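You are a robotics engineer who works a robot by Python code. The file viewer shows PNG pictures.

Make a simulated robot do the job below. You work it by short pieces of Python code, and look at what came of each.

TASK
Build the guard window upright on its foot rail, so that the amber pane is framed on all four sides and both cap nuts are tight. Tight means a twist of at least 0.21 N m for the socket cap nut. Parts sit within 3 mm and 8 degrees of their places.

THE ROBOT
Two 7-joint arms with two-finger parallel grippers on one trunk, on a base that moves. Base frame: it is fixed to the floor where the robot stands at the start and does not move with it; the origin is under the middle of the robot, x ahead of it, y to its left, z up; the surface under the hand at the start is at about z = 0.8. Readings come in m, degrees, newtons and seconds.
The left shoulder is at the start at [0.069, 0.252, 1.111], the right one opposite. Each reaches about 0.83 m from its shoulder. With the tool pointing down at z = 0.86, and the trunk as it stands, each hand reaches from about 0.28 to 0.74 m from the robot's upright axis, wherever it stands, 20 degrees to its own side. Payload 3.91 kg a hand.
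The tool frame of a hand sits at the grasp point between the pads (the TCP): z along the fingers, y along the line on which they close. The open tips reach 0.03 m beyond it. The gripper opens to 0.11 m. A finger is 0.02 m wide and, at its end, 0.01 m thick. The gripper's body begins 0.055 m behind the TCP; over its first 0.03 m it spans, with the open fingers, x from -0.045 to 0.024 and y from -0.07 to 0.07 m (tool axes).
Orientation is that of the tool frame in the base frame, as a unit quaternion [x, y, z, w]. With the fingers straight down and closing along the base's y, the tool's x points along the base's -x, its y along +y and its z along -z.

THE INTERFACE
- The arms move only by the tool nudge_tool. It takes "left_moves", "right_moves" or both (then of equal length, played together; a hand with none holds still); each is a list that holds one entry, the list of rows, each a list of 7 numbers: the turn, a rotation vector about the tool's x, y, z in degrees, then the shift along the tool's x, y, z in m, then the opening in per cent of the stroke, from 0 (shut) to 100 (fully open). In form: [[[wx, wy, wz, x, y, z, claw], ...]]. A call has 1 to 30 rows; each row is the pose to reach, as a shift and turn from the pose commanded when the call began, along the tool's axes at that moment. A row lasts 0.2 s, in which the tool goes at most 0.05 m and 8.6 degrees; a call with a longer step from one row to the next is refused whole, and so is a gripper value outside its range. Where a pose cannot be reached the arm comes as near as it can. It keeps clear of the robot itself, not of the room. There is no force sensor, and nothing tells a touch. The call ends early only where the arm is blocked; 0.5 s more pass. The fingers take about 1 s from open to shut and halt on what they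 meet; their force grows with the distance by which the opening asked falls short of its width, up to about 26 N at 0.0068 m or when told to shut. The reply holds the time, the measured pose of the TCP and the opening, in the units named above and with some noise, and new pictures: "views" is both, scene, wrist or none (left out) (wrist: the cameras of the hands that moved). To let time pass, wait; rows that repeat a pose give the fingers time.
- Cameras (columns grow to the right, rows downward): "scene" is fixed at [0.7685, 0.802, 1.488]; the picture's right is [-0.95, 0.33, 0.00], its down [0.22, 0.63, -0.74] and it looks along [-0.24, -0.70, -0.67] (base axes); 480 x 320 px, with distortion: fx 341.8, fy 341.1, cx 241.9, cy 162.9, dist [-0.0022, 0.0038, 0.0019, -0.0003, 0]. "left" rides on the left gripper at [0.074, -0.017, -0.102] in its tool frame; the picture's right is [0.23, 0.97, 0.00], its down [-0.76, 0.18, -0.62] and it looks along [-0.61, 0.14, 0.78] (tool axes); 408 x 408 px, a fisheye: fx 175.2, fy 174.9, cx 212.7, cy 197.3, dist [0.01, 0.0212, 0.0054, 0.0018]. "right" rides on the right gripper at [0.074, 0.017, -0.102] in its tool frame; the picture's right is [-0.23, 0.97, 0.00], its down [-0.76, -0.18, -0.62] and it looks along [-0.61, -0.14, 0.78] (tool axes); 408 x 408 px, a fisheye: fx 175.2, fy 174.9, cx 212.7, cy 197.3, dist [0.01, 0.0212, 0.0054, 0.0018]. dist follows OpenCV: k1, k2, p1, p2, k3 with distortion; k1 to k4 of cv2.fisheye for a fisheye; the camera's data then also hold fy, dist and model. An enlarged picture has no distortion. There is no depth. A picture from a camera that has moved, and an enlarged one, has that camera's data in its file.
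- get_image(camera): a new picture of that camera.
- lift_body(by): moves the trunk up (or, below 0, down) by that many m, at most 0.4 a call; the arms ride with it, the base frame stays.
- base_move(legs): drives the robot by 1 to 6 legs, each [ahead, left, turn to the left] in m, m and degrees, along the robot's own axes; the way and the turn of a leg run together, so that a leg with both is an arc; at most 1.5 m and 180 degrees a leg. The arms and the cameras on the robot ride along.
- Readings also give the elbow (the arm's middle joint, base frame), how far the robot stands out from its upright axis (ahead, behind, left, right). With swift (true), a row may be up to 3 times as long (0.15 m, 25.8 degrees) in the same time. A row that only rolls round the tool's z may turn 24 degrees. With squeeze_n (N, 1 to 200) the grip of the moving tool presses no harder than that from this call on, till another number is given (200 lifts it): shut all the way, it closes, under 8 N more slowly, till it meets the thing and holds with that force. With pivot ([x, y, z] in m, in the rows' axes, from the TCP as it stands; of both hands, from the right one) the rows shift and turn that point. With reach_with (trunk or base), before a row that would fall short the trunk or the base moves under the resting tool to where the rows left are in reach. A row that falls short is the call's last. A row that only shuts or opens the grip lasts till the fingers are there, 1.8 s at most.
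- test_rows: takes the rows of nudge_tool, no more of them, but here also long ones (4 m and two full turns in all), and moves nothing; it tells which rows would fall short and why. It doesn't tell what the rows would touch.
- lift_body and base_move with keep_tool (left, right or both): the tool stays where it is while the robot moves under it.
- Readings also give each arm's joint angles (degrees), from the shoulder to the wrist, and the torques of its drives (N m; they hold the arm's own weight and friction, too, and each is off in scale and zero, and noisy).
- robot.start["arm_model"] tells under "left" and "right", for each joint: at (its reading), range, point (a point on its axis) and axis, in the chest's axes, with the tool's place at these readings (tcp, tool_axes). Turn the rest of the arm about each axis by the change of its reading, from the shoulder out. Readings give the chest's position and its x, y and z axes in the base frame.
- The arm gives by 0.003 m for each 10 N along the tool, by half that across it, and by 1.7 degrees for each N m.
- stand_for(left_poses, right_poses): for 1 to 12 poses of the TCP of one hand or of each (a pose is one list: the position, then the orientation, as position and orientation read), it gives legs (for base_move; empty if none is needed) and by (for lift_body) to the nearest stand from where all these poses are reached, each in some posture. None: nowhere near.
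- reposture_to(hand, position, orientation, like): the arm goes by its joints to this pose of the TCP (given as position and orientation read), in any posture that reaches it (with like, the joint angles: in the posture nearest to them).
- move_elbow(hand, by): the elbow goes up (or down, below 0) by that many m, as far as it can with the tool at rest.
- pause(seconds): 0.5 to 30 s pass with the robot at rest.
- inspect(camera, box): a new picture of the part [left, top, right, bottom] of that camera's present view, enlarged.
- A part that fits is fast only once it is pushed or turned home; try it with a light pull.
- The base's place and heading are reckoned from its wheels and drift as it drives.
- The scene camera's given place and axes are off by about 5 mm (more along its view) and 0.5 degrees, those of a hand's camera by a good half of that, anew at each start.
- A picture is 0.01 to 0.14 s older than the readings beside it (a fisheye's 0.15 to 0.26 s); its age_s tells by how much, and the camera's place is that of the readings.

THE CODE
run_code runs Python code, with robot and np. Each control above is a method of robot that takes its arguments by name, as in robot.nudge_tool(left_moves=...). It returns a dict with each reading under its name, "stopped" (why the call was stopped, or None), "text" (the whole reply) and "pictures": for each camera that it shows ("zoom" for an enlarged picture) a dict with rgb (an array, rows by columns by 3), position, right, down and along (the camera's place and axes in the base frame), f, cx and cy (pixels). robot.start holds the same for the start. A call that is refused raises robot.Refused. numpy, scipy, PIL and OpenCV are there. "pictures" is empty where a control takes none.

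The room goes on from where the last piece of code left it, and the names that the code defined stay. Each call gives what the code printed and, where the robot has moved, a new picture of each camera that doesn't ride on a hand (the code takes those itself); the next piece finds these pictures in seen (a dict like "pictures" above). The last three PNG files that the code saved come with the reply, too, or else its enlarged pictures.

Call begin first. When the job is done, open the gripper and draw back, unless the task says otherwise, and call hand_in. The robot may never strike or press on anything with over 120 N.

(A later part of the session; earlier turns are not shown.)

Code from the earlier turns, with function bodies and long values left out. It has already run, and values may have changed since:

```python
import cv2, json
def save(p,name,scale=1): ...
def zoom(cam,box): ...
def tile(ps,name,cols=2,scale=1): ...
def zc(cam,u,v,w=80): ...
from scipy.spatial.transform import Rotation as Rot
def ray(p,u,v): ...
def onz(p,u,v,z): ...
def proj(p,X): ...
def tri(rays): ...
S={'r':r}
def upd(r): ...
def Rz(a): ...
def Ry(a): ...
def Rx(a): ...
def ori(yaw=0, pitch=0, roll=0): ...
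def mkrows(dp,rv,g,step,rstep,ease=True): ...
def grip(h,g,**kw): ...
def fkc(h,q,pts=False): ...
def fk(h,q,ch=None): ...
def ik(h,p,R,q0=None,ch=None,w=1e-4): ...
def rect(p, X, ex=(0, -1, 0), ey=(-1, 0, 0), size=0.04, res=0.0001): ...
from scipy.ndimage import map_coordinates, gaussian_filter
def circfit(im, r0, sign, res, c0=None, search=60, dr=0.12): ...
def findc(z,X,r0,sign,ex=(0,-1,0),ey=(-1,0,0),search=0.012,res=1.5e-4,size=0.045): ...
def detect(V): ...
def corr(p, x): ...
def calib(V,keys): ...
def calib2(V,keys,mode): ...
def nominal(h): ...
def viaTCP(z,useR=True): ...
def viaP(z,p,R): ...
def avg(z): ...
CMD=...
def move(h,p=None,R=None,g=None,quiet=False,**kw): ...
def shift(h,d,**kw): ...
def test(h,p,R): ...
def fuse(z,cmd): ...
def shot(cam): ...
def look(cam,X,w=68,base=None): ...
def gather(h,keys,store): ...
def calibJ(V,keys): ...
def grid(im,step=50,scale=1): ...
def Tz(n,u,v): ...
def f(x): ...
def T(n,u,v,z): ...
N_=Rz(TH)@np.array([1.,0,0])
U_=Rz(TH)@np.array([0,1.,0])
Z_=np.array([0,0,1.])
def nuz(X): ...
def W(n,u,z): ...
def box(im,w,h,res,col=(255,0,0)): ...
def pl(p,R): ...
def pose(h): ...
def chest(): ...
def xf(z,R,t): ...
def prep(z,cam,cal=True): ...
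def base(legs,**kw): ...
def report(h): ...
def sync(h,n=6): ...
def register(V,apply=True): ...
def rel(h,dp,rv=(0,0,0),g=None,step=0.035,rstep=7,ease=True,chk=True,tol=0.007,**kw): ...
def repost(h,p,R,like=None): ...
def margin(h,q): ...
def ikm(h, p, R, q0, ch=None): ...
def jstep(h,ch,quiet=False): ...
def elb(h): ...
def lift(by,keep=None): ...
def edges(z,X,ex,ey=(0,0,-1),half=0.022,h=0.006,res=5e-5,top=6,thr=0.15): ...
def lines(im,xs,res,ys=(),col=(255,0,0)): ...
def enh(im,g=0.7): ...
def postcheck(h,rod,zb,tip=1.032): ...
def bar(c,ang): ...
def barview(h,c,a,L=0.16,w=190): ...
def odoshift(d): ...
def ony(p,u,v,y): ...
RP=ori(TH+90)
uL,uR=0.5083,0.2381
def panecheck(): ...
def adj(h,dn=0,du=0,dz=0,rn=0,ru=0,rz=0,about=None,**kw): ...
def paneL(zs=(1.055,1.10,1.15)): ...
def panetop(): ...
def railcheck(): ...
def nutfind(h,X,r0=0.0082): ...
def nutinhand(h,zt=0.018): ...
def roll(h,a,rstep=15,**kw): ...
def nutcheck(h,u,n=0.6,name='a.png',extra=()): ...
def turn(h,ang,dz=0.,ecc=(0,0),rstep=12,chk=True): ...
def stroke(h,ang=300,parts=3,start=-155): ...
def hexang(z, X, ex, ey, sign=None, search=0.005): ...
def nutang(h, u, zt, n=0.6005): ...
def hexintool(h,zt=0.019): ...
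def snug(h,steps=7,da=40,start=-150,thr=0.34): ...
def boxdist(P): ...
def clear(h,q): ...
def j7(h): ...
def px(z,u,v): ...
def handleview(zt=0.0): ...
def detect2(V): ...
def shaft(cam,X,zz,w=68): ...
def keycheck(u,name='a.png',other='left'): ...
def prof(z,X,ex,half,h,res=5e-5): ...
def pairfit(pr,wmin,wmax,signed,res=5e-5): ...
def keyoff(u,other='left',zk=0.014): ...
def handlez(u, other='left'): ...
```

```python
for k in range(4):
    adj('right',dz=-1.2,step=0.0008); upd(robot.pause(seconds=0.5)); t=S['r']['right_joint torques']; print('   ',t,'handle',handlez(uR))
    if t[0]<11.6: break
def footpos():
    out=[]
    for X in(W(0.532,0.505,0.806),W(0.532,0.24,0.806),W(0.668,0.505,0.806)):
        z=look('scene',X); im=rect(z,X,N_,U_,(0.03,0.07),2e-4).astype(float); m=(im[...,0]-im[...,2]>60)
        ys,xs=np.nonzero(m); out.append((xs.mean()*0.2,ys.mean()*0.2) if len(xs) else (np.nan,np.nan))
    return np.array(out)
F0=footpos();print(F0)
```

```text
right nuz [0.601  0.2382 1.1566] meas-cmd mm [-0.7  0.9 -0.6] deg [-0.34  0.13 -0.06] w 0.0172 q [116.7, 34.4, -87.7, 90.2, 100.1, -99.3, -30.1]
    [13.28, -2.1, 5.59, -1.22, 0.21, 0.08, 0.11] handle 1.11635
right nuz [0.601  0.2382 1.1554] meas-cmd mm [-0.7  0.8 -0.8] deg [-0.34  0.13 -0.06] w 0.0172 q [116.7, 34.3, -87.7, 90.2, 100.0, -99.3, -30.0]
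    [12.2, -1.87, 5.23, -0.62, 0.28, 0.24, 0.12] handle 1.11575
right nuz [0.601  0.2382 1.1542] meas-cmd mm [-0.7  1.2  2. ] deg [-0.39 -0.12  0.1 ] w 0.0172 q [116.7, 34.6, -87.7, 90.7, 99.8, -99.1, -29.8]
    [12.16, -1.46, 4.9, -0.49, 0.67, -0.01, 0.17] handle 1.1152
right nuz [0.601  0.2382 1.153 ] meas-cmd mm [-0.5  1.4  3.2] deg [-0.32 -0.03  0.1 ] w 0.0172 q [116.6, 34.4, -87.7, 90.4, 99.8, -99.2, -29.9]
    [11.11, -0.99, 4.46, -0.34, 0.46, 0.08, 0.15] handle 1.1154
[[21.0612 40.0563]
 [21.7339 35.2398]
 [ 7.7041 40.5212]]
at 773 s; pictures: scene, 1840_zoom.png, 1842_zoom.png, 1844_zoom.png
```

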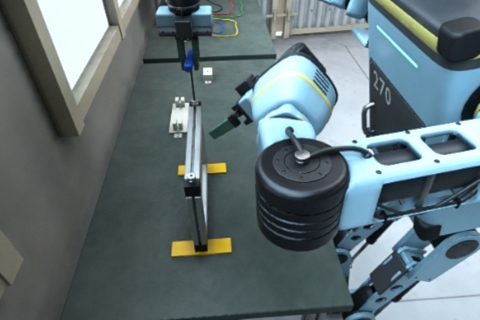

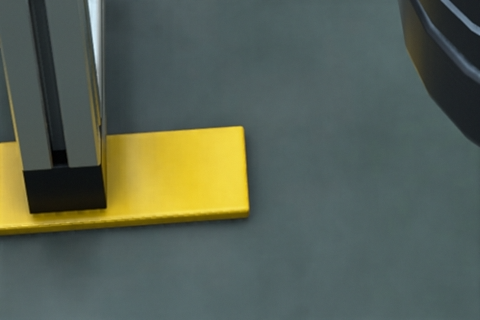

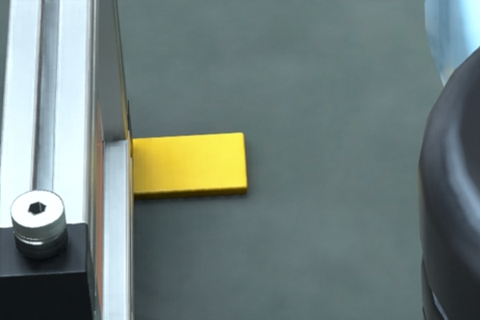

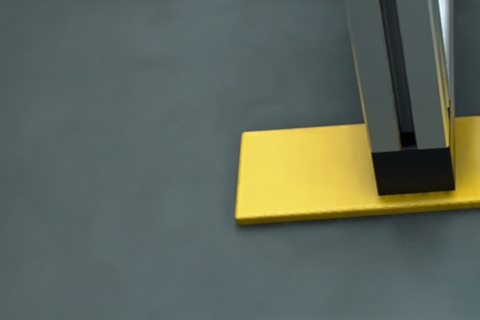

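```python
def tq7(n=5):
    v=[]
    for k in range(n):
        r=upd(robot.pause(seconds=0.5)); v.append(r['right_joint torques'][6])
    return np.mean(v)
adj('right',dz=0.8,step=0.001)
T0=tq7(10);print('baseline',T0)
def tighten(T0,goal=0.35,da=4,nmax=20):
    tot=0
    for k in range(nmax):
        r=turn('right',da,0,rstep=2); tot+=da; t1=r['right_joint torques'][6]-T0; t=tq7(4)-T0
        print('   total %d  torque at stop %.2f, held %.2f  width %.4f'%(tot,t1,t,S['r']['right_gripper_width']))
        if t>goal or t1>goal+0.15 or S['r']['right_gripper_width']>0.0195: break
    return tot
tot=tighten(T0,nmax=12)
print(footpos()-F0); keycheck(uR)
```

```text
right nuz [0.601  0.2382 1.1538] meas-cmd mm [-0.6  1.2  2.4] deg [-0.32 -0.03  0.1 ] w 0.0172 q [116.6, 34.5, -87.6, 90.5, 99.9, -99.2, -29.9]
baseline 0.131
j7 -25.9 tq [12.26, -1.69, 5.07, -0.06, 0.74, 0.36, 0.13] lag [ 0.38  0.25 -0.32] meas-cmd [-1.   1.3  2.4] w 0.0172
   total 4  torque at stop -0.00, held 0.04  width 0.0172
j7 -22.2 tq [10.71, -1.01, 4.9, -0.59, 0.61, 0.19, 0.18] lag [ 0.32 -0.08 -0.41] meas-cmd [-1.   0.8  2.4] w 0.0172
   total 8  torque at stop 0.05, held 0.05  width 0.0172
j7 -18.3 tq [10.7, -1.08, 4.91, -0.4, 0.59, 0.25, 0.23] lag [ 0.26  0.01 -0.4 ] meas-cmd [-0.8  0.9  2.4] w 0.0172
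   total 12  torque at stop 0.10, held 0.05  width 0.0172
j7 -13.9 tq [11.63, -1.28, 4.48, -0.56, 0.38, 0.17, 0.22] lag [0.25 0.26 0.01] meas-cmd [-0.7  1.4  2.4] w 0.0172
   total 16  torque at stop 0.09, held 0.07  width 0.0172
j7 -10.2 tq [11.01, -0.89, 4.7, -0.96, 0.47, 0.03, 0.21] lag [ 0.26  0.25 -0.25] meas-cmd [-0.8  1.2  2.4] w 0.0172
   total 20  torque at stop 0.08, held 0.05  width 0.0172
j7 -6.5 tq [11.75, -0.87, 4.42, -0.21, 0.49, 0.17, 0.22] lag [ 0.   -0.   -0.46] meas-cmd [-0.3  1.   1.7] w 0.0172
   total 24  torque at stop 0.09, held 0.05  width 0.0172
j7 -2.1 tq [11.89, -0.49, 4.75, -0.53, 0.12, -0.08, 0.18] lag [ 0.21  0.08 -0.35] meas-cmd [-1.3  0.8  1.4] w 0.0172
   total 28  torque at stop 0.05, held 0.05  width 0.0172
j7 1.5 tq [11.3, -1.2, 4.89, -0.56, 0.31, -0.28, 0.23] lag [ 0.18  0.18 -0.22] meas-cmd [-0.9  0.5  1.4] w 0.0172
   total 32  torque at stop 0.10, held 0.01  width 0.0172
j7 5.7 tq [10.6, -0.77, 4.56, -0.3, 0.19, 0.16, 0.2] lag [ 0.18 -0.18 -0.09] meas-cmd [-0.8  0.7  1. ] w 0.0172
   total 36  torque at stop 0.07, held 0.02  width 0.0172
j7 9.8 tq [11.7, 0.09, 4.28, -0.45, 0.0, 0.0, 0.15] lag [-0.03  0.11  0.19] meas-cmd [-1.5  1.8  0.7] w 0.0172
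   total 40  torque at stop 0.02, held -0.02  width 0.0172
j7 13.6 tq [11.43, -0.16, 4.04, -0.52, 0.03, -0.06, 0.19] lag [ 0.31  0.19 -0.14] meas-cmd [-1.7  1.9  0.7] w 0.0172
   total 44  torque at stop 0.06, held -0.01  width 0.0172
j7 17.7 tq [11.48, -0.32, 4.5, -0.8, 0.01, -0.01, 0.14] lag [ 0.2   0.16 -0.13] meas-cmd [-1.7  1.9  0.7] w 0.0172
   total 48  torque at stop 0.01, held 0.00  width 0.0172
[[-0.0024  0.111 ]
 [-0.006   0.0956]
 [ 0.0102  0.0845]]
scene right [-0.996 -0.086] nut -8.50(+18) -4.05(-10) +1.20(+12) +7.70(-10) | key -3.00(-41) -0.65(+12) +1.65(+32)
left right [-0.644 -0.765] nut +2.65(+3) +7.00(-7) +7.80(+4) +8.50(-6) | key -2.70(-32) -1.90(-26) +2.55(+47)
[11.32, -0.82, 4.38, -0.95, 0.06, -0.13, 0.13]
at 812 s; pictures: scene, a.png
```

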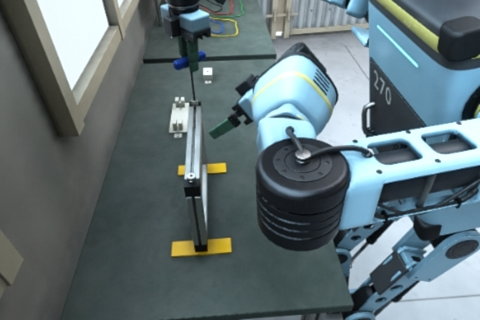

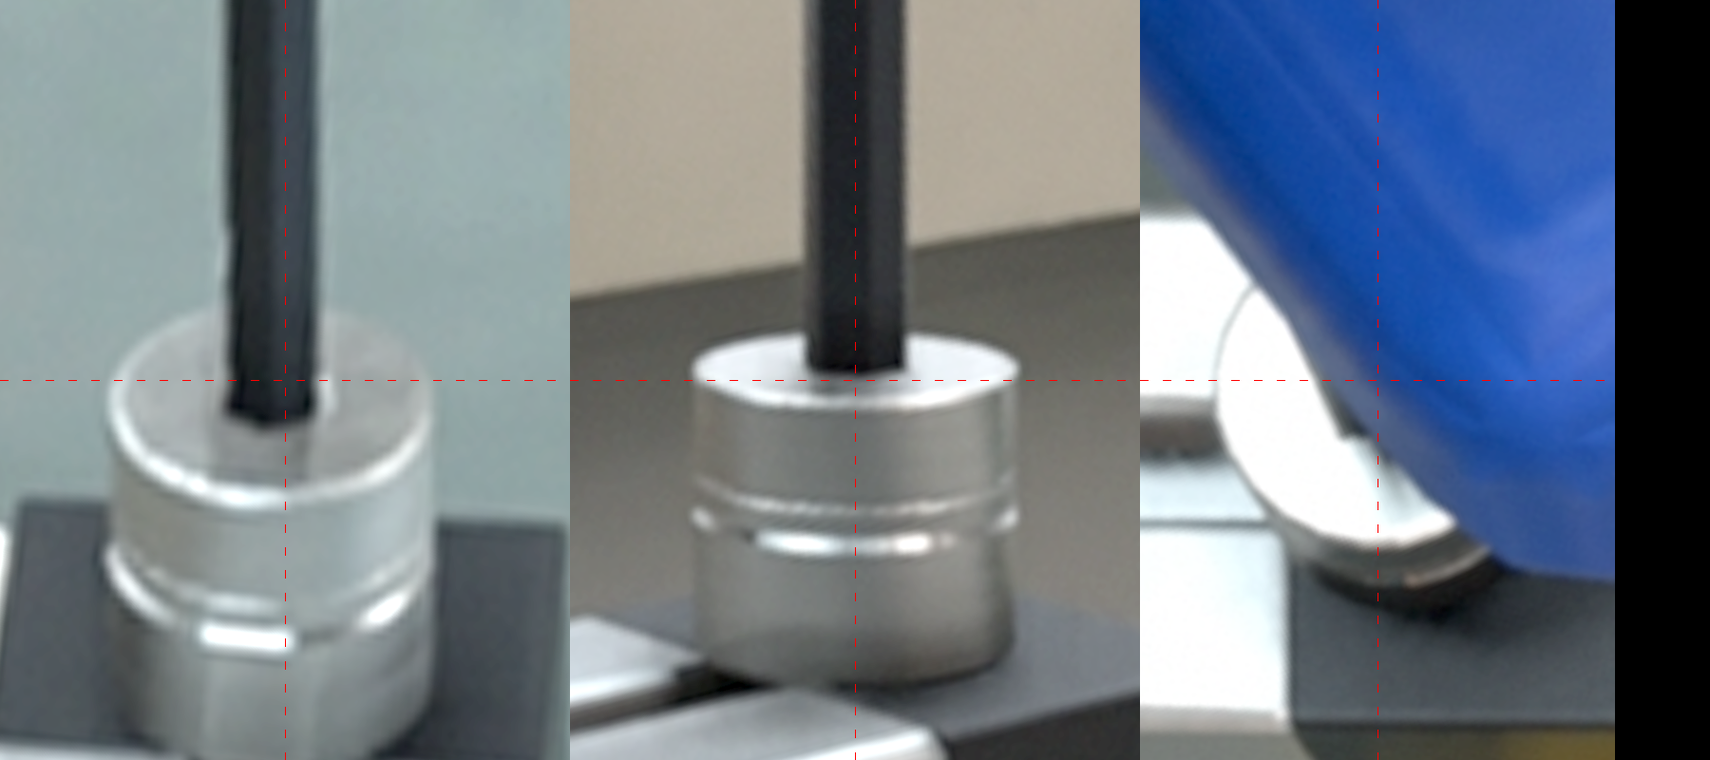

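```python
z1=look('left',W(0.6002,uR,1.042)); z2=look('right',W(0.6002,uR,1.0405)); z3=look('scene',W(0.6002,uR,1.042))
IN=(CMD['right'][0].copy(),CMD['right'][1].copy())
for k in range(3):
    adj('right',dz=4,step=0.001); print(S['r']['right_joint torques'])
adj('right',dn=-20,du=20,step=0.01)
Y,a,im=nutang('right',uR,1.0405)
tile([enh(rect(z3,W(0.6002,uR,1.0395),-U_,-N_,0.02,4e-5)),enh(rect(z2,W(0.6002,uR,1.0405),-U_,-N_,0.02,4e-5)),im],'a.png',3)
```

```text
right nuz [0.601  0.2382 1.1578] meas-cmd mm [-1.4  1.8 -3.3] deg [-0.05  0.1   0.02] w 0.0172 q [117.6, 34.6, -89.3, 90.3, 100.9, -98.2, 17.7]
[14.48, 0.31, 6.72, -1.04, 0.01, -0.15, 0.17]
right nuz [0.601  0.2382 1.1618] meas-cmd mm [-0.6  1.4 -5.1] deg [ 0.36  0.05 -0.09] w 0.0172 q [117.6, 34.7, -88.9, 90.3, 101.1, -98.1, 17.7]
[16.91, 1.43, 8.05, -1.77, -0.17, -0.69, 0.1]
right nuz [0.601  0.2382 1.1658] meas-cmd mm [-0.2  2.4 -3.6] deg [ 0.36  0.05 -0.09] w 0.0172 q [117.9, 34.5, -88.6, 89.9, 101.4, -98.7, 17.6]
[17.36, 0.32, 7.72, -1.99, -0.36, -0.69, 0.19]
right nuz [0.581  0.2582 1.1658] meas-cmd mm [-1.4 -0.7 -3.4] deg [-0.56  0.1   0.02] w 0.0172 q [119.5, 33.7, -89.7, 94.3, 102.8, -98.1, 22.7]
nut [0.598  0.2336 1.0405] corner angle cw 39.9 across flats 5.57
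at 819 s; pictures: scene, a.png
```

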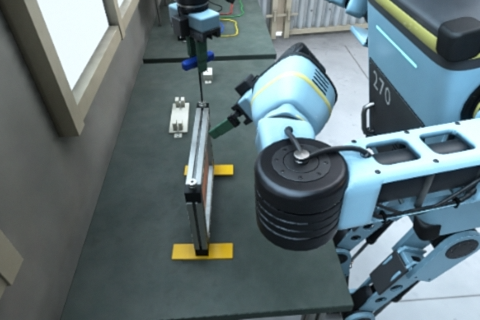

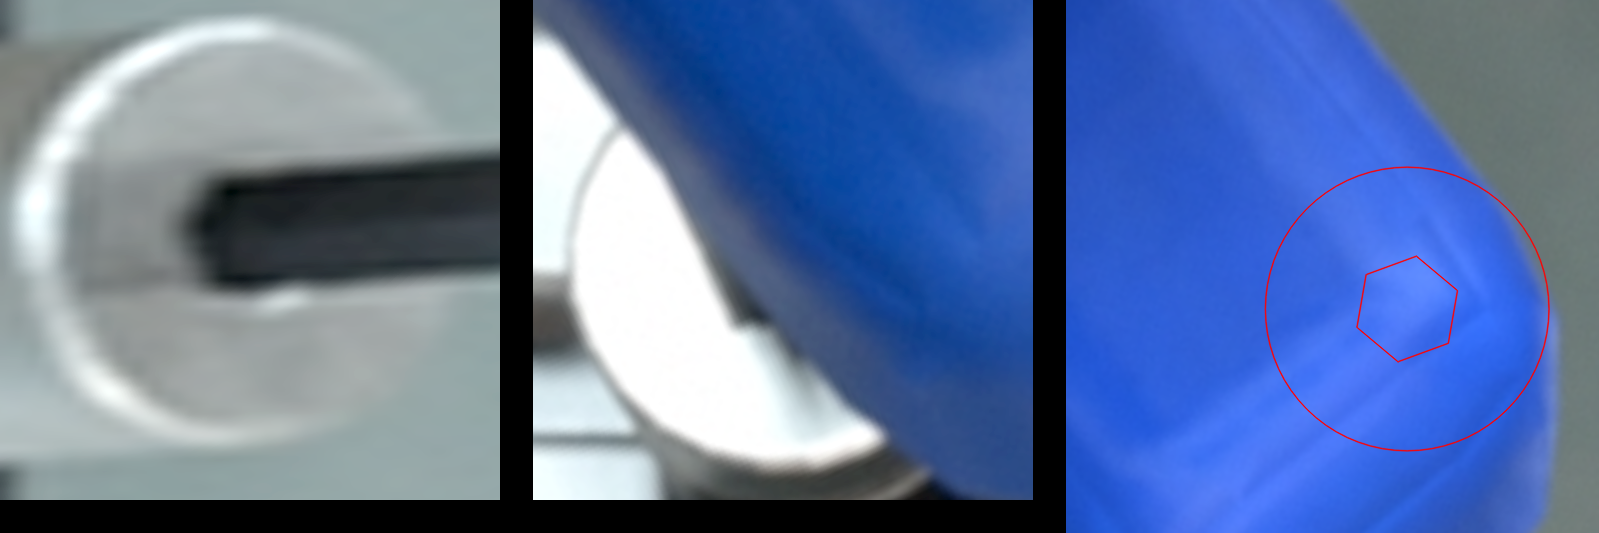

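```python
import inspect
r=robot.pause(seconds=0.5)
print(r['text'])
print(nuz(CMD['right'][0]), nuz(IN[0]))
```

```text
t: 819.5
left_position: [0.5851, 0.2145, 1.0748]
left_orientation: [0.357, 0.852, -0.148, 0.353]
left_gripper_width: 0.1097
left_joint angles: [102.5, 15.1, -92.0, 122.4, -137.5, 80.6, -97.9]
left_joint torques: [15.79, -0.16, 7.73, 0.97, -0.72, -0.01, -0.01]
left_elbow: [0.6335, 0.5837, 1.2164]
right_position: [0.625, 0.097, 1.1626]
right_orientation: [-0.199, 0.98, -0.004, -0.003]
right_gripper_width: 0.0172
right_joint angles: [119.5, 33.7, -89.7, 94.3, 102.8, -98.1, 22.7]
right_joint torques: [14.57, -1.98, 7.47, -1.48, 0.59, 0.53, 0.09]
right_elbow: [0.3923, -0.0968, 1.3073]
trunk travel left (down, up): [-0.483, 0.032]
robot x, y, heading: [0.2043, 0.3808, -15.8]
stands out: [0.537, 0.28, 0.371, 0.478]
chest position: [0.2139, 0.3805, 1.2336]
chest axes: [[0.9307, -0.2652, -0.252], [0.2742, 0.9617, 0.0005], [0.2422, -0.0695, 0.9677]]
[0.581  0.2582 1.1658] [0.601  0.2382 1.1538]
at 819 s; pictures: scene
```

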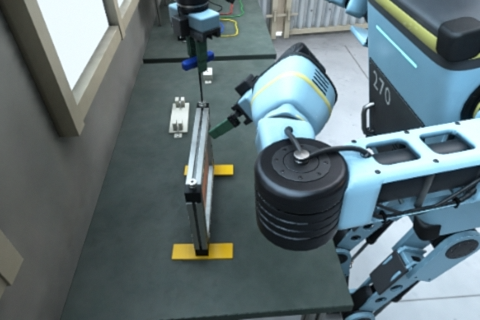

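```python
p,R=pose('right'); tip=p+R@[0,0,0.119]; print('tip',nuz(tip),'tcp',nuz(p))
print(footpos()-F0)
ims=[]
z=look('scene',tip); ims.append(z['rgb'])
z2=look('left',tip,w=80); ims.append(z2['rgb'])
z3=look('right',tip,w=80); ims.append(z3['rgb'])
z4=look('scene',W(0.585,0.26,0.81),w=100); ims.append(z4['rgb'])
z5=look('scene',W(0.6,0.52,0.81),w=100); ims.append(z5['rgb'])
ims.append(shot('left')['rgb'])
print([i.shape for i in ims])
ims=[cv2.resize(np.asarray(i),(int(i.shape[1]*450/i.shape[0]),450)) for i in ims]
tile(ims,'a.png',3,0.9)
```

```text
tip [0.5794 0.2564 1.0436] tcp [0.5796 0.2576 1.1626]
[[-1.3265 11.5414]
 [-6.9436  9.4318]
 [-1.3149  7.8502]]
[(320, 480, 3), (408, 408, 3), (408, 408, 3), (320, 480, 3), (320, 480, 3), (408, 408, 3)]
at 819 s; pictures: a.png
```

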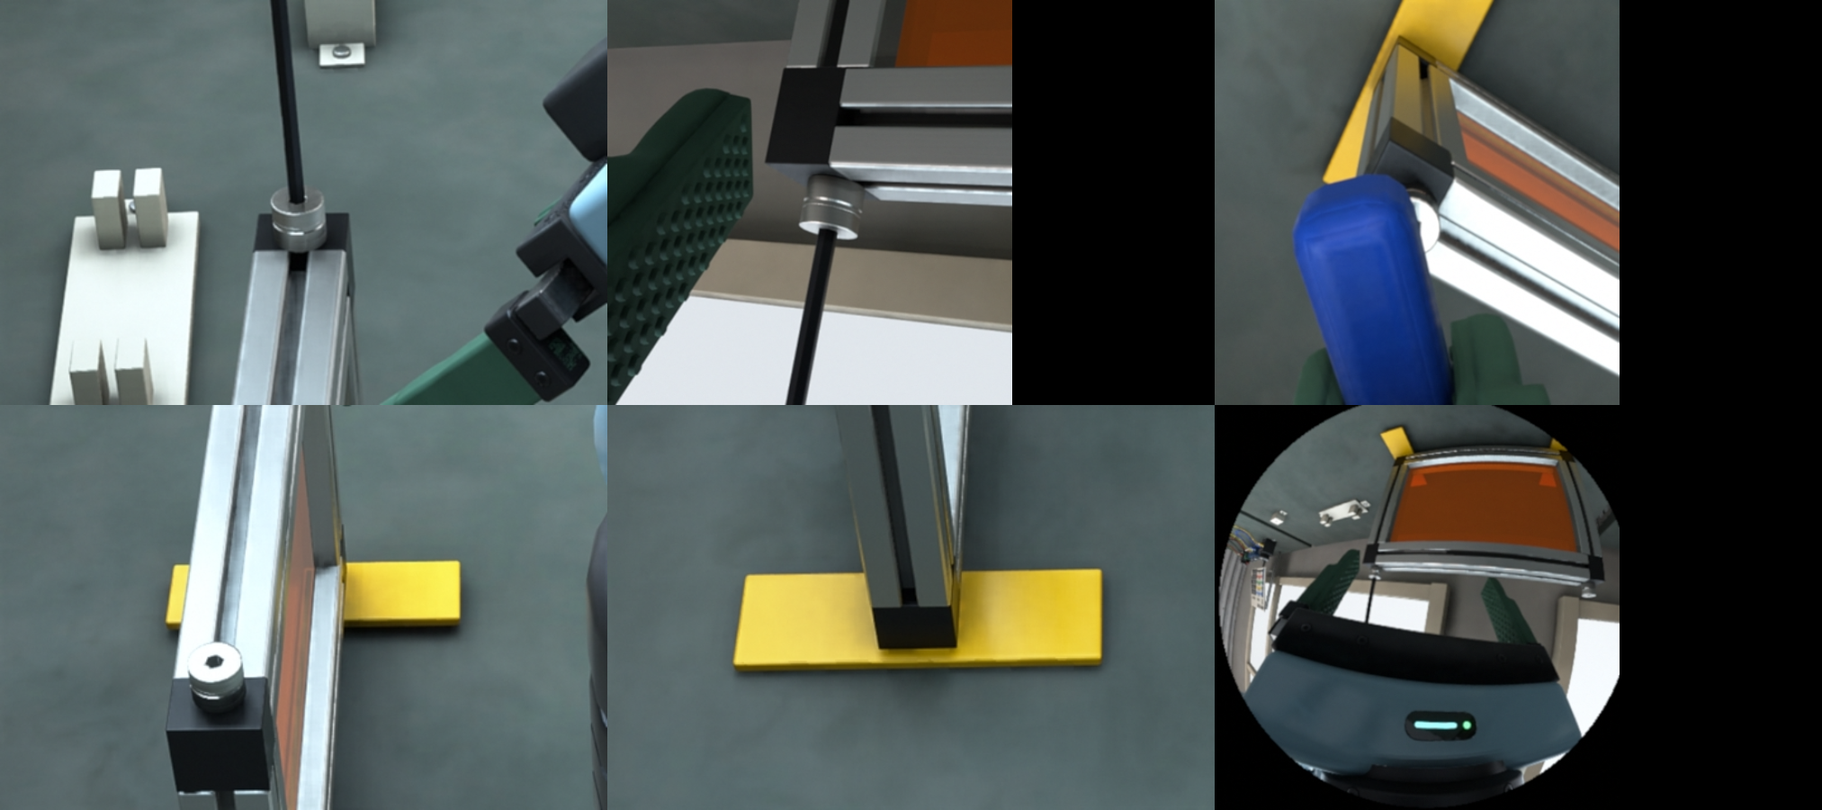

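```python
r=adj('right',dn=20,du=-20,step=0.003); print(r['right_joint torques'])
print(footpos()-F0)
for k in range(4):
    r=adj('right',dz=-2.5,step=0.002); print(nuz(pose('right')[0]), nuz(CMD['right'][0]), r['right_joint torques'])
print(footpos()-F0)
keycheck(uR)
```

```text
right nuz [0.601  0.2382 1.1658] meas-cmd mm [-1.1  2.3  0. ] deg [ 0.41 -0.05  0.02] w 0.0172 q [118.9, 34.5, -89.2, 89.9, 102.1, -98.6, 17.6]
[16.5, 1.05, 7.79, -2.14, -0.16, -0.76, 0.13]
[[ -1.0306  -5.0192]
 [  0.0075 -12.2187]
 [ -0.979   -4.2996]]
right nuz [0.601  0.2382 1.1633] meas-cmd mm [-2.   1.2 -0.4] deg [ 0.05 -0.1  -0.09] w 0.0172 q [118.8, 34.5, -89.3, 90.1, 101.8, -98.6, 17.8]
[0.599  0.2394 1.1629] [0.601  0.2382 1.1633] [15.93, -1.52, 7.0, -1.74, 0.3, -0.16, 0.15]
right nuz [0.601  0.2382 1.1608] meas-cmd mm [-0.8  0.3 -1.1] deg [-0.67  0.05 -0.09] w 0.0172 q [118.6, 34.3, -89.6, 90.1, 101.3, -98.8, 17.8]
[0.6002 0.2385 1.1597] [0.601  0.2382 1.1608] [15.84, -2.93, 7.78, -1.22, 0.77, 0.42, 0.16]
right nuz [0.601  0.2382 1.1583] meas-cmd mm [-1.1 -0.9  0.8] deg [-0.77 -0.   -0.2 ] w 0.0172 q [118.5, 34.4, -89.7, 90.2, 101.1, -98.8, 17.9]
[0.5999 0.2374 1.1591] [0.601  0.2382 1.1583] [15.1, -1.71, 7.59, -0.94, 0.84, 0.59, 0.08]
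right nuz [0.601  0.2382 1.1558] meas-cmd mm [-0.8 -1.1  2.9] deg [-0.72 -0.11 -0.09] w 0.0172 q [118.4, 34.4, -89.6, 90.1, 101.0, -98.7, 17.7]
[0.6002 0.2371 1.1587] [0.601  0.2382 1.1558] [13.83, -1.96, 7.04, -0.11, 0.66, 0.7, 0.15]
[[-1.013  -4.5952]
 [ 0.3408 -4.6788]
 [-1.0165 -3.5725]]
scene right [-0.996 -0.086] nut -5.65(+6) -5.15(+6) -4.40(+8) +7.35(-12) | key -3.35(-41) -1.05(+12) +1.25(+34)
left right [-0.643 -0.766] nut -5.40(+6) +10.00(-5) +10.55(+3) +11.40(-6) | key +0.10(-33) +0.90(-27) +5.30(+49)
[13.64, -2.15, 7.08, -0.98, 0.73, 0.7, 0.12]
at 826 s; pictures: scene, a.png
```

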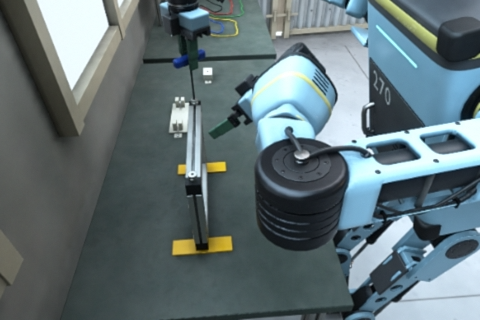

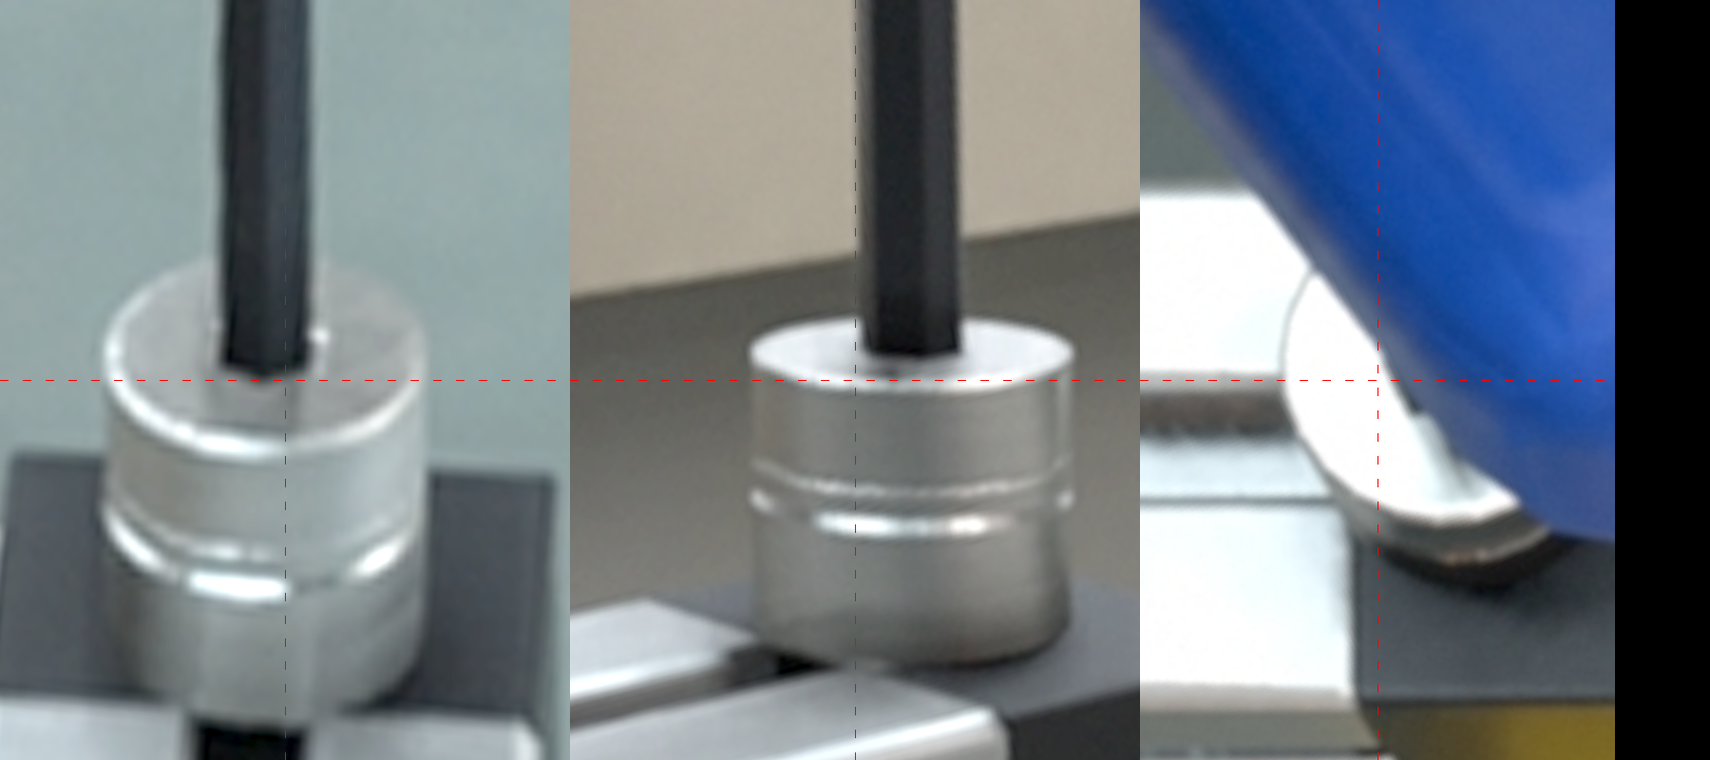

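```python
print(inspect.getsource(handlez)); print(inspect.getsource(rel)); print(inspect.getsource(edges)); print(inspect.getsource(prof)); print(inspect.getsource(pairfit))
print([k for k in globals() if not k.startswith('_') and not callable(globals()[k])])
print(handlez(uR))
p,R=pose('right')
A=[]
for cam in ('scene','left'):
    X=W(0.601,0.236,1.10)
    z=look(cam,X,w=110); d=X-z['position'];d[2]=0;d/=np.linalg.norm(d);ex=np.cross(d,Z_)
    A.append(lines(enh(rect(z,X,ex,-Z_,(0.09,0.17),2e-4)),[0],2e-4,[0]))
tile(A,'a.png',2,1)
```

```text
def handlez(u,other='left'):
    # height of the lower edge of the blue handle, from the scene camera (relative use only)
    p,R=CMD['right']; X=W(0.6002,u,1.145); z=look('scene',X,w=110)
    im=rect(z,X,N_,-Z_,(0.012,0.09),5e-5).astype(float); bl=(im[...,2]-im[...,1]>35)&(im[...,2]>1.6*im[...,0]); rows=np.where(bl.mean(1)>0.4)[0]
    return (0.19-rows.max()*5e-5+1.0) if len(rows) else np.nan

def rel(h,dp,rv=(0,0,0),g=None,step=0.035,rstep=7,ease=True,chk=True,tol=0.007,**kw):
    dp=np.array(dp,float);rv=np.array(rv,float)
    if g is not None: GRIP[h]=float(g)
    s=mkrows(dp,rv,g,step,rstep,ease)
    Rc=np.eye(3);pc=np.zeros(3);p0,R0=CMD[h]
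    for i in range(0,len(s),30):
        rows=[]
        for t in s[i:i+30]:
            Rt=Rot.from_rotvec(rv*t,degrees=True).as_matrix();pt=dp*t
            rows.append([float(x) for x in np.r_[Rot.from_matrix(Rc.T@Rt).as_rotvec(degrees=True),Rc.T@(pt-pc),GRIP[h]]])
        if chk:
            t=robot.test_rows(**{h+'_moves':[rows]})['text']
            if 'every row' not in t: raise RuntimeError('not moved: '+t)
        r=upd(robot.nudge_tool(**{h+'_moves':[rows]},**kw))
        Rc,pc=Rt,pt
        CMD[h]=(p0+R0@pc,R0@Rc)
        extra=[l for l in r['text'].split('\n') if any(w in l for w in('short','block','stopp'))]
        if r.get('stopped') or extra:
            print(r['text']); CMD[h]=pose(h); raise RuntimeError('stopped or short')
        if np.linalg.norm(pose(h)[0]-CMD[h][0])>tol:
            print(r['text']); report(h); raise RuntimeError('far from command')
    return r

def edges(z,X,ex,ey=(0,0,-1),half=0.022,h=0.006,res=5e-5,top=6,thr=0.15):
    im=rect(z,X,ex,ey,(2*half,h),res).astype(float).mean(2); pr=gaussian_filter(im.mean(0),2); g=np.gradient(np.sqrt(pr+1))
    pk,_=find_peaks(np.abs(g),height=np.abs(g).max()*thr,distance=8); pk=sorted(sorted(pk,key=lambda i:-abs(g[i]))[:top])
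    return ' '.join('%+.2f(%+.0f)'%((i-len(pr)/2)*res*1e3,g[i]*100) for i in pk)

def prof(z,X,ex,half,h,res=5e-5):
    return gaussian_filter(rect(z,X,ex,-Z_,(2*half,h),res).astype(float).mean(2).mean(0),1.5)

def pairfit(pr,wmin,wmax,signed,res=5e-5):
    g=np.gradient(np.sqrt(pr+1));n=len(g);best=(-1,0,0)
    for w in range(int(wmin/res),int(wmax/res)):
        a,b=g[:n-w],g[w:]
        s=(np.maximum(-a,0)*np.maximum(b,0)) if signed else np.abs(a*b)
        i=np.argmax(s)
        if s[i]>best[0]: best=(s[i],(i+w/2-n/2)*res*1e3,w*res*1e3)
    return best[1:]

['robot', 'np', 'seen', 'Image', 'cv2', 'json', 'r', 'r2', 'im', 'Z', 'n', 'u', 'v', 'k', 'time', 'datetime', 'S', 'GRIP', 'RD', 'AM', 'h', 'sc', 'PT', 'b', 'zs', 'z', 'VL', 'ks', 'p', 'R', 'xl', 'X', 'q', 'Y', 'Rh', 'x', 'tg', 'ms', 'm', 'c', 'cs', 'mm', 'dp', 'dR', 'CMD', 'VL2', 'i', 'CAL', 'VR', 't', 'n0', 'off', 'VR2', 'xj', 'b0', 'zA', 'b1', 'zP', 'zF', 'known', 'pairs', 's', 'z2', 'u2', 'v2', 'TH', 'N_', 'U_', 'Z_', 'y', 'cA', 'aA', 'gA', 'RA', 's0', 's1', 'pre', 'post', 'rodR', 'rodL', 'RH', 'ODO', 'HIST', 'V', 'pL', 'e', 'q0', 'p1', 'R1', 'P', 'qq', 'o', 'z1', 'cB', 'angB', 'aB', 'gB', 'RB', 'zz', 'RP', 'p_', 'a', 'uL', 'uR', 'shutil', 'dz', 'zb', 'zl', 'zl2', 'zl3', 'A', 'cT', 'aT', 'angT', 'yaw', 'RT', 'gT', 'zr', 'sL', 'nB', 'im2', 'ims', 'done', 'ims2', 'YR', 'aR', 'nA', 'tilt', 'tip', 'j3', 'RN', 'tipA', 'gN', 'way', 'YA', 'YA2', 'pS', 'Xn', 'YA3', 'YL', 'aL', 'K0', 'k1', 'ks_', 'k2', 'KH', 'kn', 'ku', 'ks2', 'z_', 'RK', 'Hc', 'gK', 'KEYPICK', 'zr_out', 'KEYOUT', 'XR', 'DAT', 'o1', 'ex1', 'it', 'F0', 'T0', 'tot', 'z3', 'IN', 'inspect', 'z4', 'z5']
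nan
at 826 s; pictures: a.png
```

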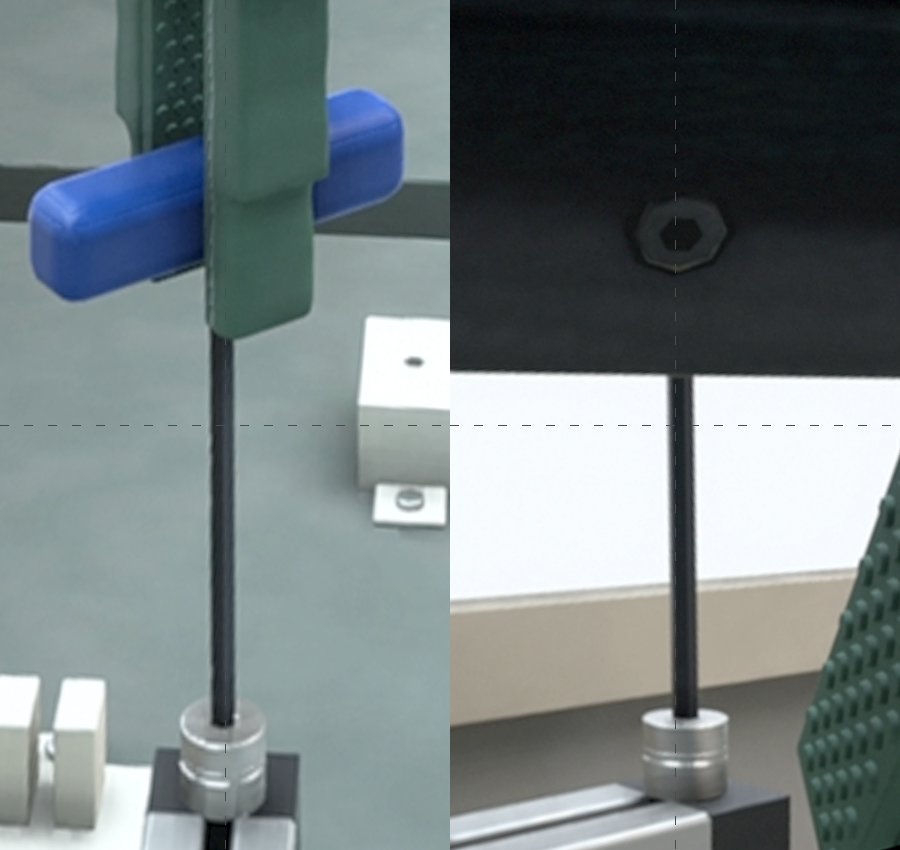

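```python
def st():
    r=upd(robot.pause(seconds=0.5));p,R=pose('right');print('tcp',nuz(p),'cmd',nuz(CMD['right'][0]),'tilt n,u',nuz(R[:,2])[:2].round(4),'tq',r['right_joint torques'],'w',r['right_gripper_width'])
def nutpos(n0,u0,z0=1.0405,other='left'):
    X=W(n0,u0,z0);M=[];y=[];yk=[]
    for cam in('scene',other):
        z=look(cam,X+[0,0,0.003]); d=X-z['position'];d[2]=0;d/=np.linalg.norm(d);ex=np.cross(d,Z_)
        cn,wn=pairfit(prof(z,X-[0,0,0.002],ex,0.014,0.0016),0.016,0.0178,False); ck,wk=pairfit(prof(z,X+[0,0,0.014],ex,0.008,0.004),0.0042,0.0062,True)
        M.append(nuz(ex)[:2]);y.append(cn);yk.append(ck); print('  ',cam,'nut %.2f (%.1f) key %.2f (%.1f)'%(cn,wn,ck,wk))
    o=np.linalg.solve(np.array(M),y)*1e-3+[n0,u0];k=np.linalg.solve(np.array(M),yk)*1e-3+[n0,u0]
    print('nut n,u',o.round(4),'key',k.round(4));return o,k
st();nutpos(0.601,0.234)
adj('right',dn=0.3,du=-3,step=0.001);st();nutpos(0.601,0.234)
print(footpos()-F0)
```

```text
tcp [0.6002 0.2371 1.1588] cmd [0.601  0.2382 1.1558] tilt n,u [ 0.0018 -0.0125] tq [13.9, -2.02, 7.07, -0.93, 0.65, 0.63, 0.12] w 0.0172
   scene nut -0.55 (16.8) key -0.60 (4.6)
   left nut 0.33 (17.1) key 0.10 (5.3)
nut n,u [0.6016 0.233 ] key [0.6017 0.2333]
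right nuz [0.6013 0.2352 1.1558] meas-cmd mm [-1.1  0.5  2.5] deg [0.05 0.15 0.13] w 0.0172 q [118.1, 34.9, -89.3, 90.1, 101.3, -98.4, 17.2]
tcp [0.6001 0.2356 1.1583] cmd [0.6013 0.2352 1.1558] tilt n,u [-0.0027  0.0009] tq [12.19, 0.27, 5.46, -0.86, 0.04, -0.11, 0.09] w 0.0172
   scene nut -0.55 (16.8) key -0.62 (4.7)
   left nut -0.30 (16.2) key -0.03 (5.2)
nut n,u [0.6016 0.2339] key [0.6017 0.2335]
[[-1.0132 -4.5846]
 [ 0.3338 -4.6935]
 [-1.0185 -3.5601]]
at 828 s; pictures: scene, 2030_zoom.png, 2032_zoom.png, 2034_zoom.png
```

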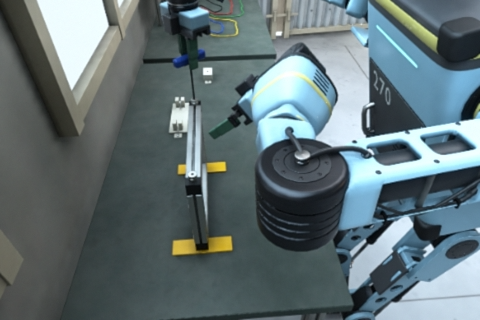

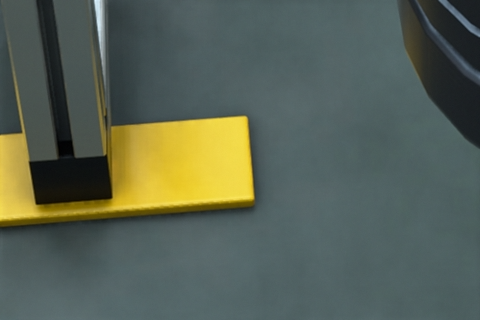

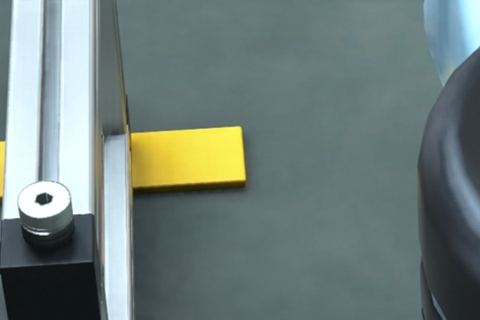

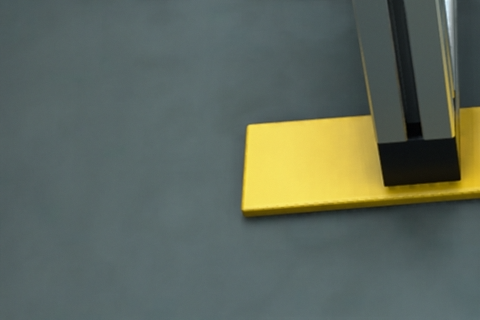

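```python
nR,uR2=0.6016,0.2336
def sock(u=None,n=None):
    X=W(n or nR,u or uR2,1.0405); z=look('scene',X)
    return lines(enh(rect(z,X,N_,U_,0.02,4e-5)),[0],4e-5,[0])
def keyang():
    R=pose('right')[1]; return Rot.from_matrix(RP.T@R).as_rotvec(degrees=True)[2]
A=[sock()];print('key angle',keyang())
for k in range(5):
    turn('right',3,0,rstep=1.5); print('   a=%.1f held %.3f'%(keyang(),tq7(3)),'z',pose('right')[0][2]); A.append(sock())
tile(A,'a.png',3,1)
```

```text
key angle 51.677573883832494
j7 20.2 tq [12.8, -0.55, 5.09, -0.65, 0.13, 0.09, 0.11] lag [ 0.21  0.15 -0.1 ] meas-cmd [-1.3  0.8  2.4] w 0.0172
   a=54.6 held 0.163 z 1.1582
j7 23.4 tq [12.92, -1.24, 5.55, -1.29, 0.16, -0.21, 0.09] lag [0.1  0.13 0.03] meas-cmd [-1.2  0.9  2. ] w 0.0172
   a=57.7 held 0.157 z 1.158
j7 26.4 tq [12.94, -1.27, 5.76, -1.06, 0.1, -0.25, 0.15] lag [0.23 0.03 0.04] meas-cmd [-1.1  0.6  2.8] w 0.0172
   a=60.7 held 0.167 z 1.1585
j7 29.3 tq [12.46, -0.25, 5.3, -1.1, 0.49, -0.26, 0.21] lag [ 0.26 -0.32 -0.2 ] meas-cmd [-1.7  0.7  2.5] w 0.0172
   a=63.5 held 0.123 z 1.1583
j7 32.6 tq [13.11, -0.32, 5.84, -0.4, 0.42, -0.38, 0.16] lag [ 0.36 -0.2   0.02] meas-cmd [-1.6  0.7  2.9] w 0.0172
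   a=66.7 held 0.147 z 1.1588
at 839 s; pictures: scene, a.png
```

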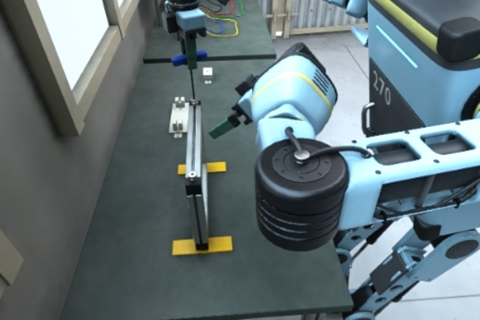

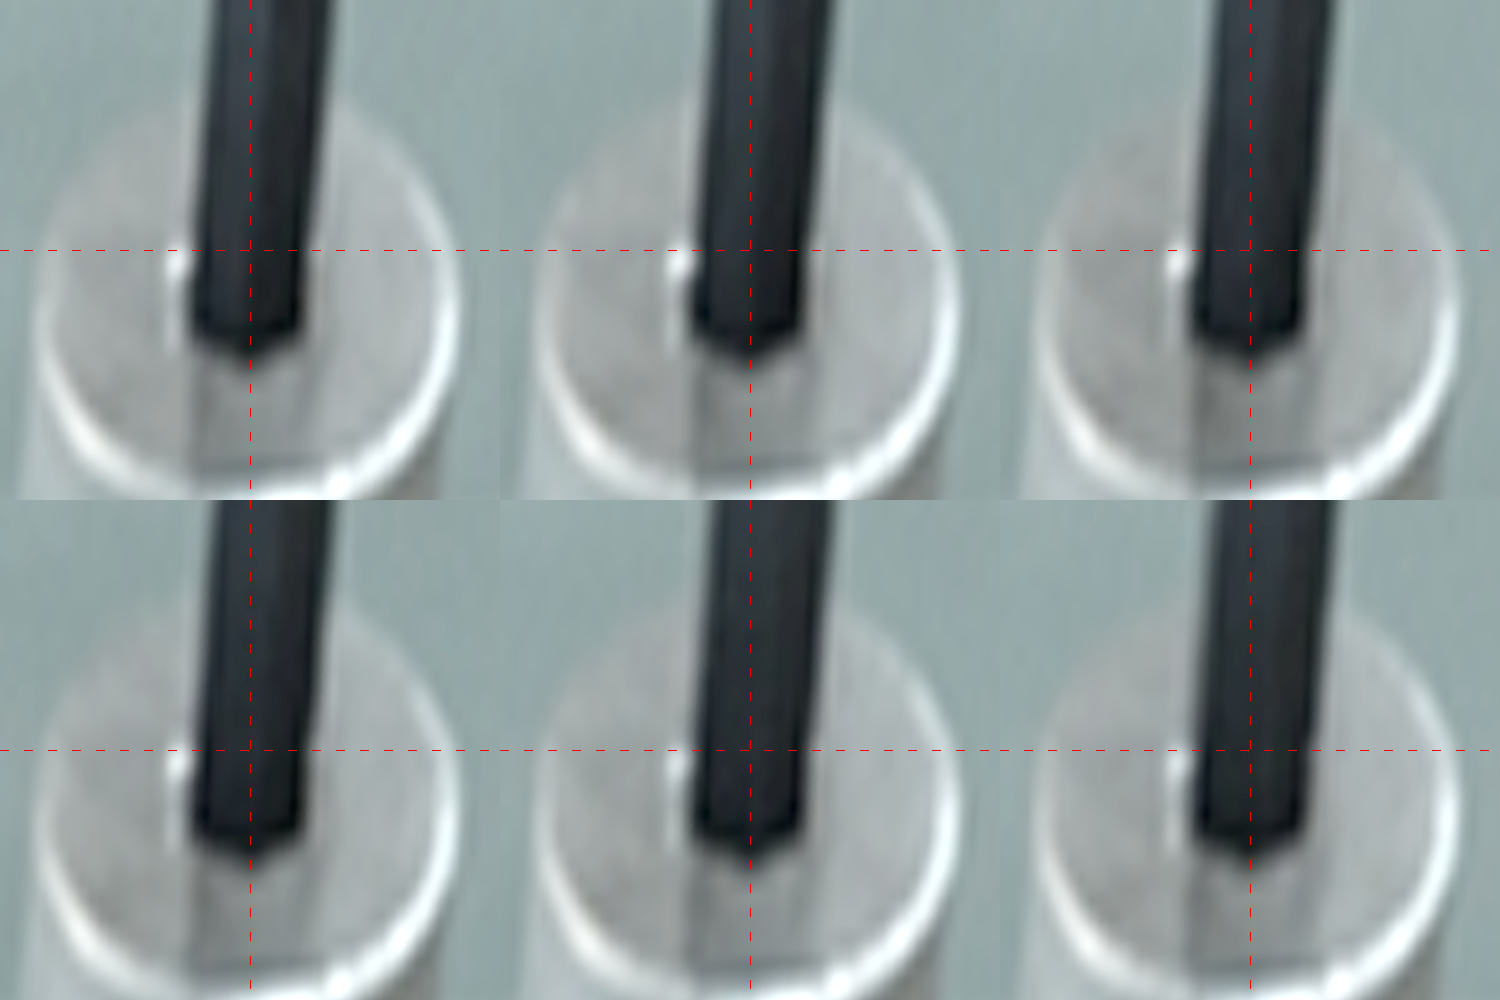

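```python
turn('right',-4.5,0,rstep=1.5)
def sideimg(cam='left',n=None,u=None):
    X=W(n or nR,u or uR2,1.0405); z=look(cam,X+[0,0,0.003]); d=X-z['position'];d[2]=0;d/=np.linalg.norm(d);ex=np.cross(d,Z_)
    return rect(z,X,ex,-Z_,(0.026,0.04),8e-5)
def nutdz(im0,im):
    a=im0.astype(np.float32).mean(2);b=im.astype(np.float32).mean(2)
    t=a[300:470,30:295]; m=cv2.matchTemplate(b[150:,10:315],t,cv2.TM_CCOEFF_NORMED); y,x=np.unravel_index(m.argmax(),m.shape)
    return (x-20)*0.08,-(y-150)*0.08
upd(robot.pause(seconds=0.5));I0=sideimg();A=[lines(enh(I0),[0],8e-5,[0])]
for k in range(7):
    adj('right',dz=2,step=0.001,quiet=True);st();I=sideimg();d=nutdz(I0,I);print('   nut moved (side, up) mm',d);A.append(lines(enh(I),[0],8e-5,[0]))
    if d[1]>0.7: break
tile(A,'a.png',4,1)
```

```text
j7 28.0 tq [12.34, -1.16, 5.65, -0.53, 0.59, -0.03, 0.24] lag [ 0.33  0.15 -0.08] meas-cmd [-1.8  0.6  2.5] w 0.0172
tcp [0.5988 0.2378 1.1611] cmd [0.6013 0.2352 1.1578] tilt n,u [-0.0026  0.0011] tq [12.22, 0.13, 5.32, -1.25, 0.08, -0.13, 0.12] w 0.0172
   nut moved (side, up) mm (np.float64(0.0), np.float64(-0.24))
tcp [0.6011 0.2357 1.162 ] cmd [0.6013 0.2352 1.1598] tilt n,u [-0.0019 -0.0007] tq [12.82, -0.71, 5.87, -1.44, 0.04, -0.21, 0.21] w 0.0172
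   nut moved (side, up) mm (np.float64(0.08), np.float64(0.0))
tcp [0.6012 0.2362 1.164 ] cmd [0.6013 0.2352 1.1618] tilt n,u [-0.0019 -0.0007] tq [12.74, -0.76, 5.35, -1.28, 0.02, -0.19, 0.18] w 0.0172
   nut moved (side, up) mm (np.float64(0.08), np.float64(0.0))
tcp [0.6008 0.2353 1.1667] cmd [0.6013 0.2352 1.1638] tilt n,u [-0.0019 -0.0007] tq [12.53, -0.88, 5.35, -1.04, 0.05, -0.18, 0.14] w 0.0172
   nut moved (side, up) mm (np.float64(0.08), np.float64(0.0))
tcp [0.6001 0.2358 1.1677] cmd [0.6013 0.2352 1.1658] tilt n,u [-0.0019 -0.0007] tq [12.51, -1.25, 5.84, -1.34, -0.01, -0.16, 0.19] w 0.0172
   nut moved (side, up) mm (np.float64(0.0), np.float64(0.0))
right nuz [0.6013 0.2352 1.1678] meas-cmd mm [-0.7  3.   3.4] deg [-0.04  0.11  0.08] w 0.0172 q [120.4, 34.5, -89.6, 89.5, 102.8, -99.2, 27.7]
tcp [0.6006 0.2382 1.171 ] cmd [0.6013 0.2352 1.1678] tilt n,u [-0.0019 -0.0007] tq [12.92, -0.64, 5.4, -1.12, 0.05, -0.18, 0.13] w 0.0172
   nut moved (side, up) mm (np.float64(0.0), np.float64(0.0))
right nuz [0.6013 0.2352 1.1698] meas-cmd mm [-1.4  0.3  2.8] deg [-0.04  0.11  0.08] w 0.0172 q [120.6, 34.5, -89.5, 89.4, 102.9, -99.5, 27.6]
tcp [0.6    0.2355 1.1726] cmd [0.6013 0.2352 1.1698] tilt n,u [-0.0019 -0.0007] tq [12.48, -0.91, 5.42, -1.26, 0.04, -0.18, 0.17] w 0.0172
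   nut moved (side, up) mm (np.float64(0.08), np.float64(0.0))
at 851 s; pictures: scene, a.png
```

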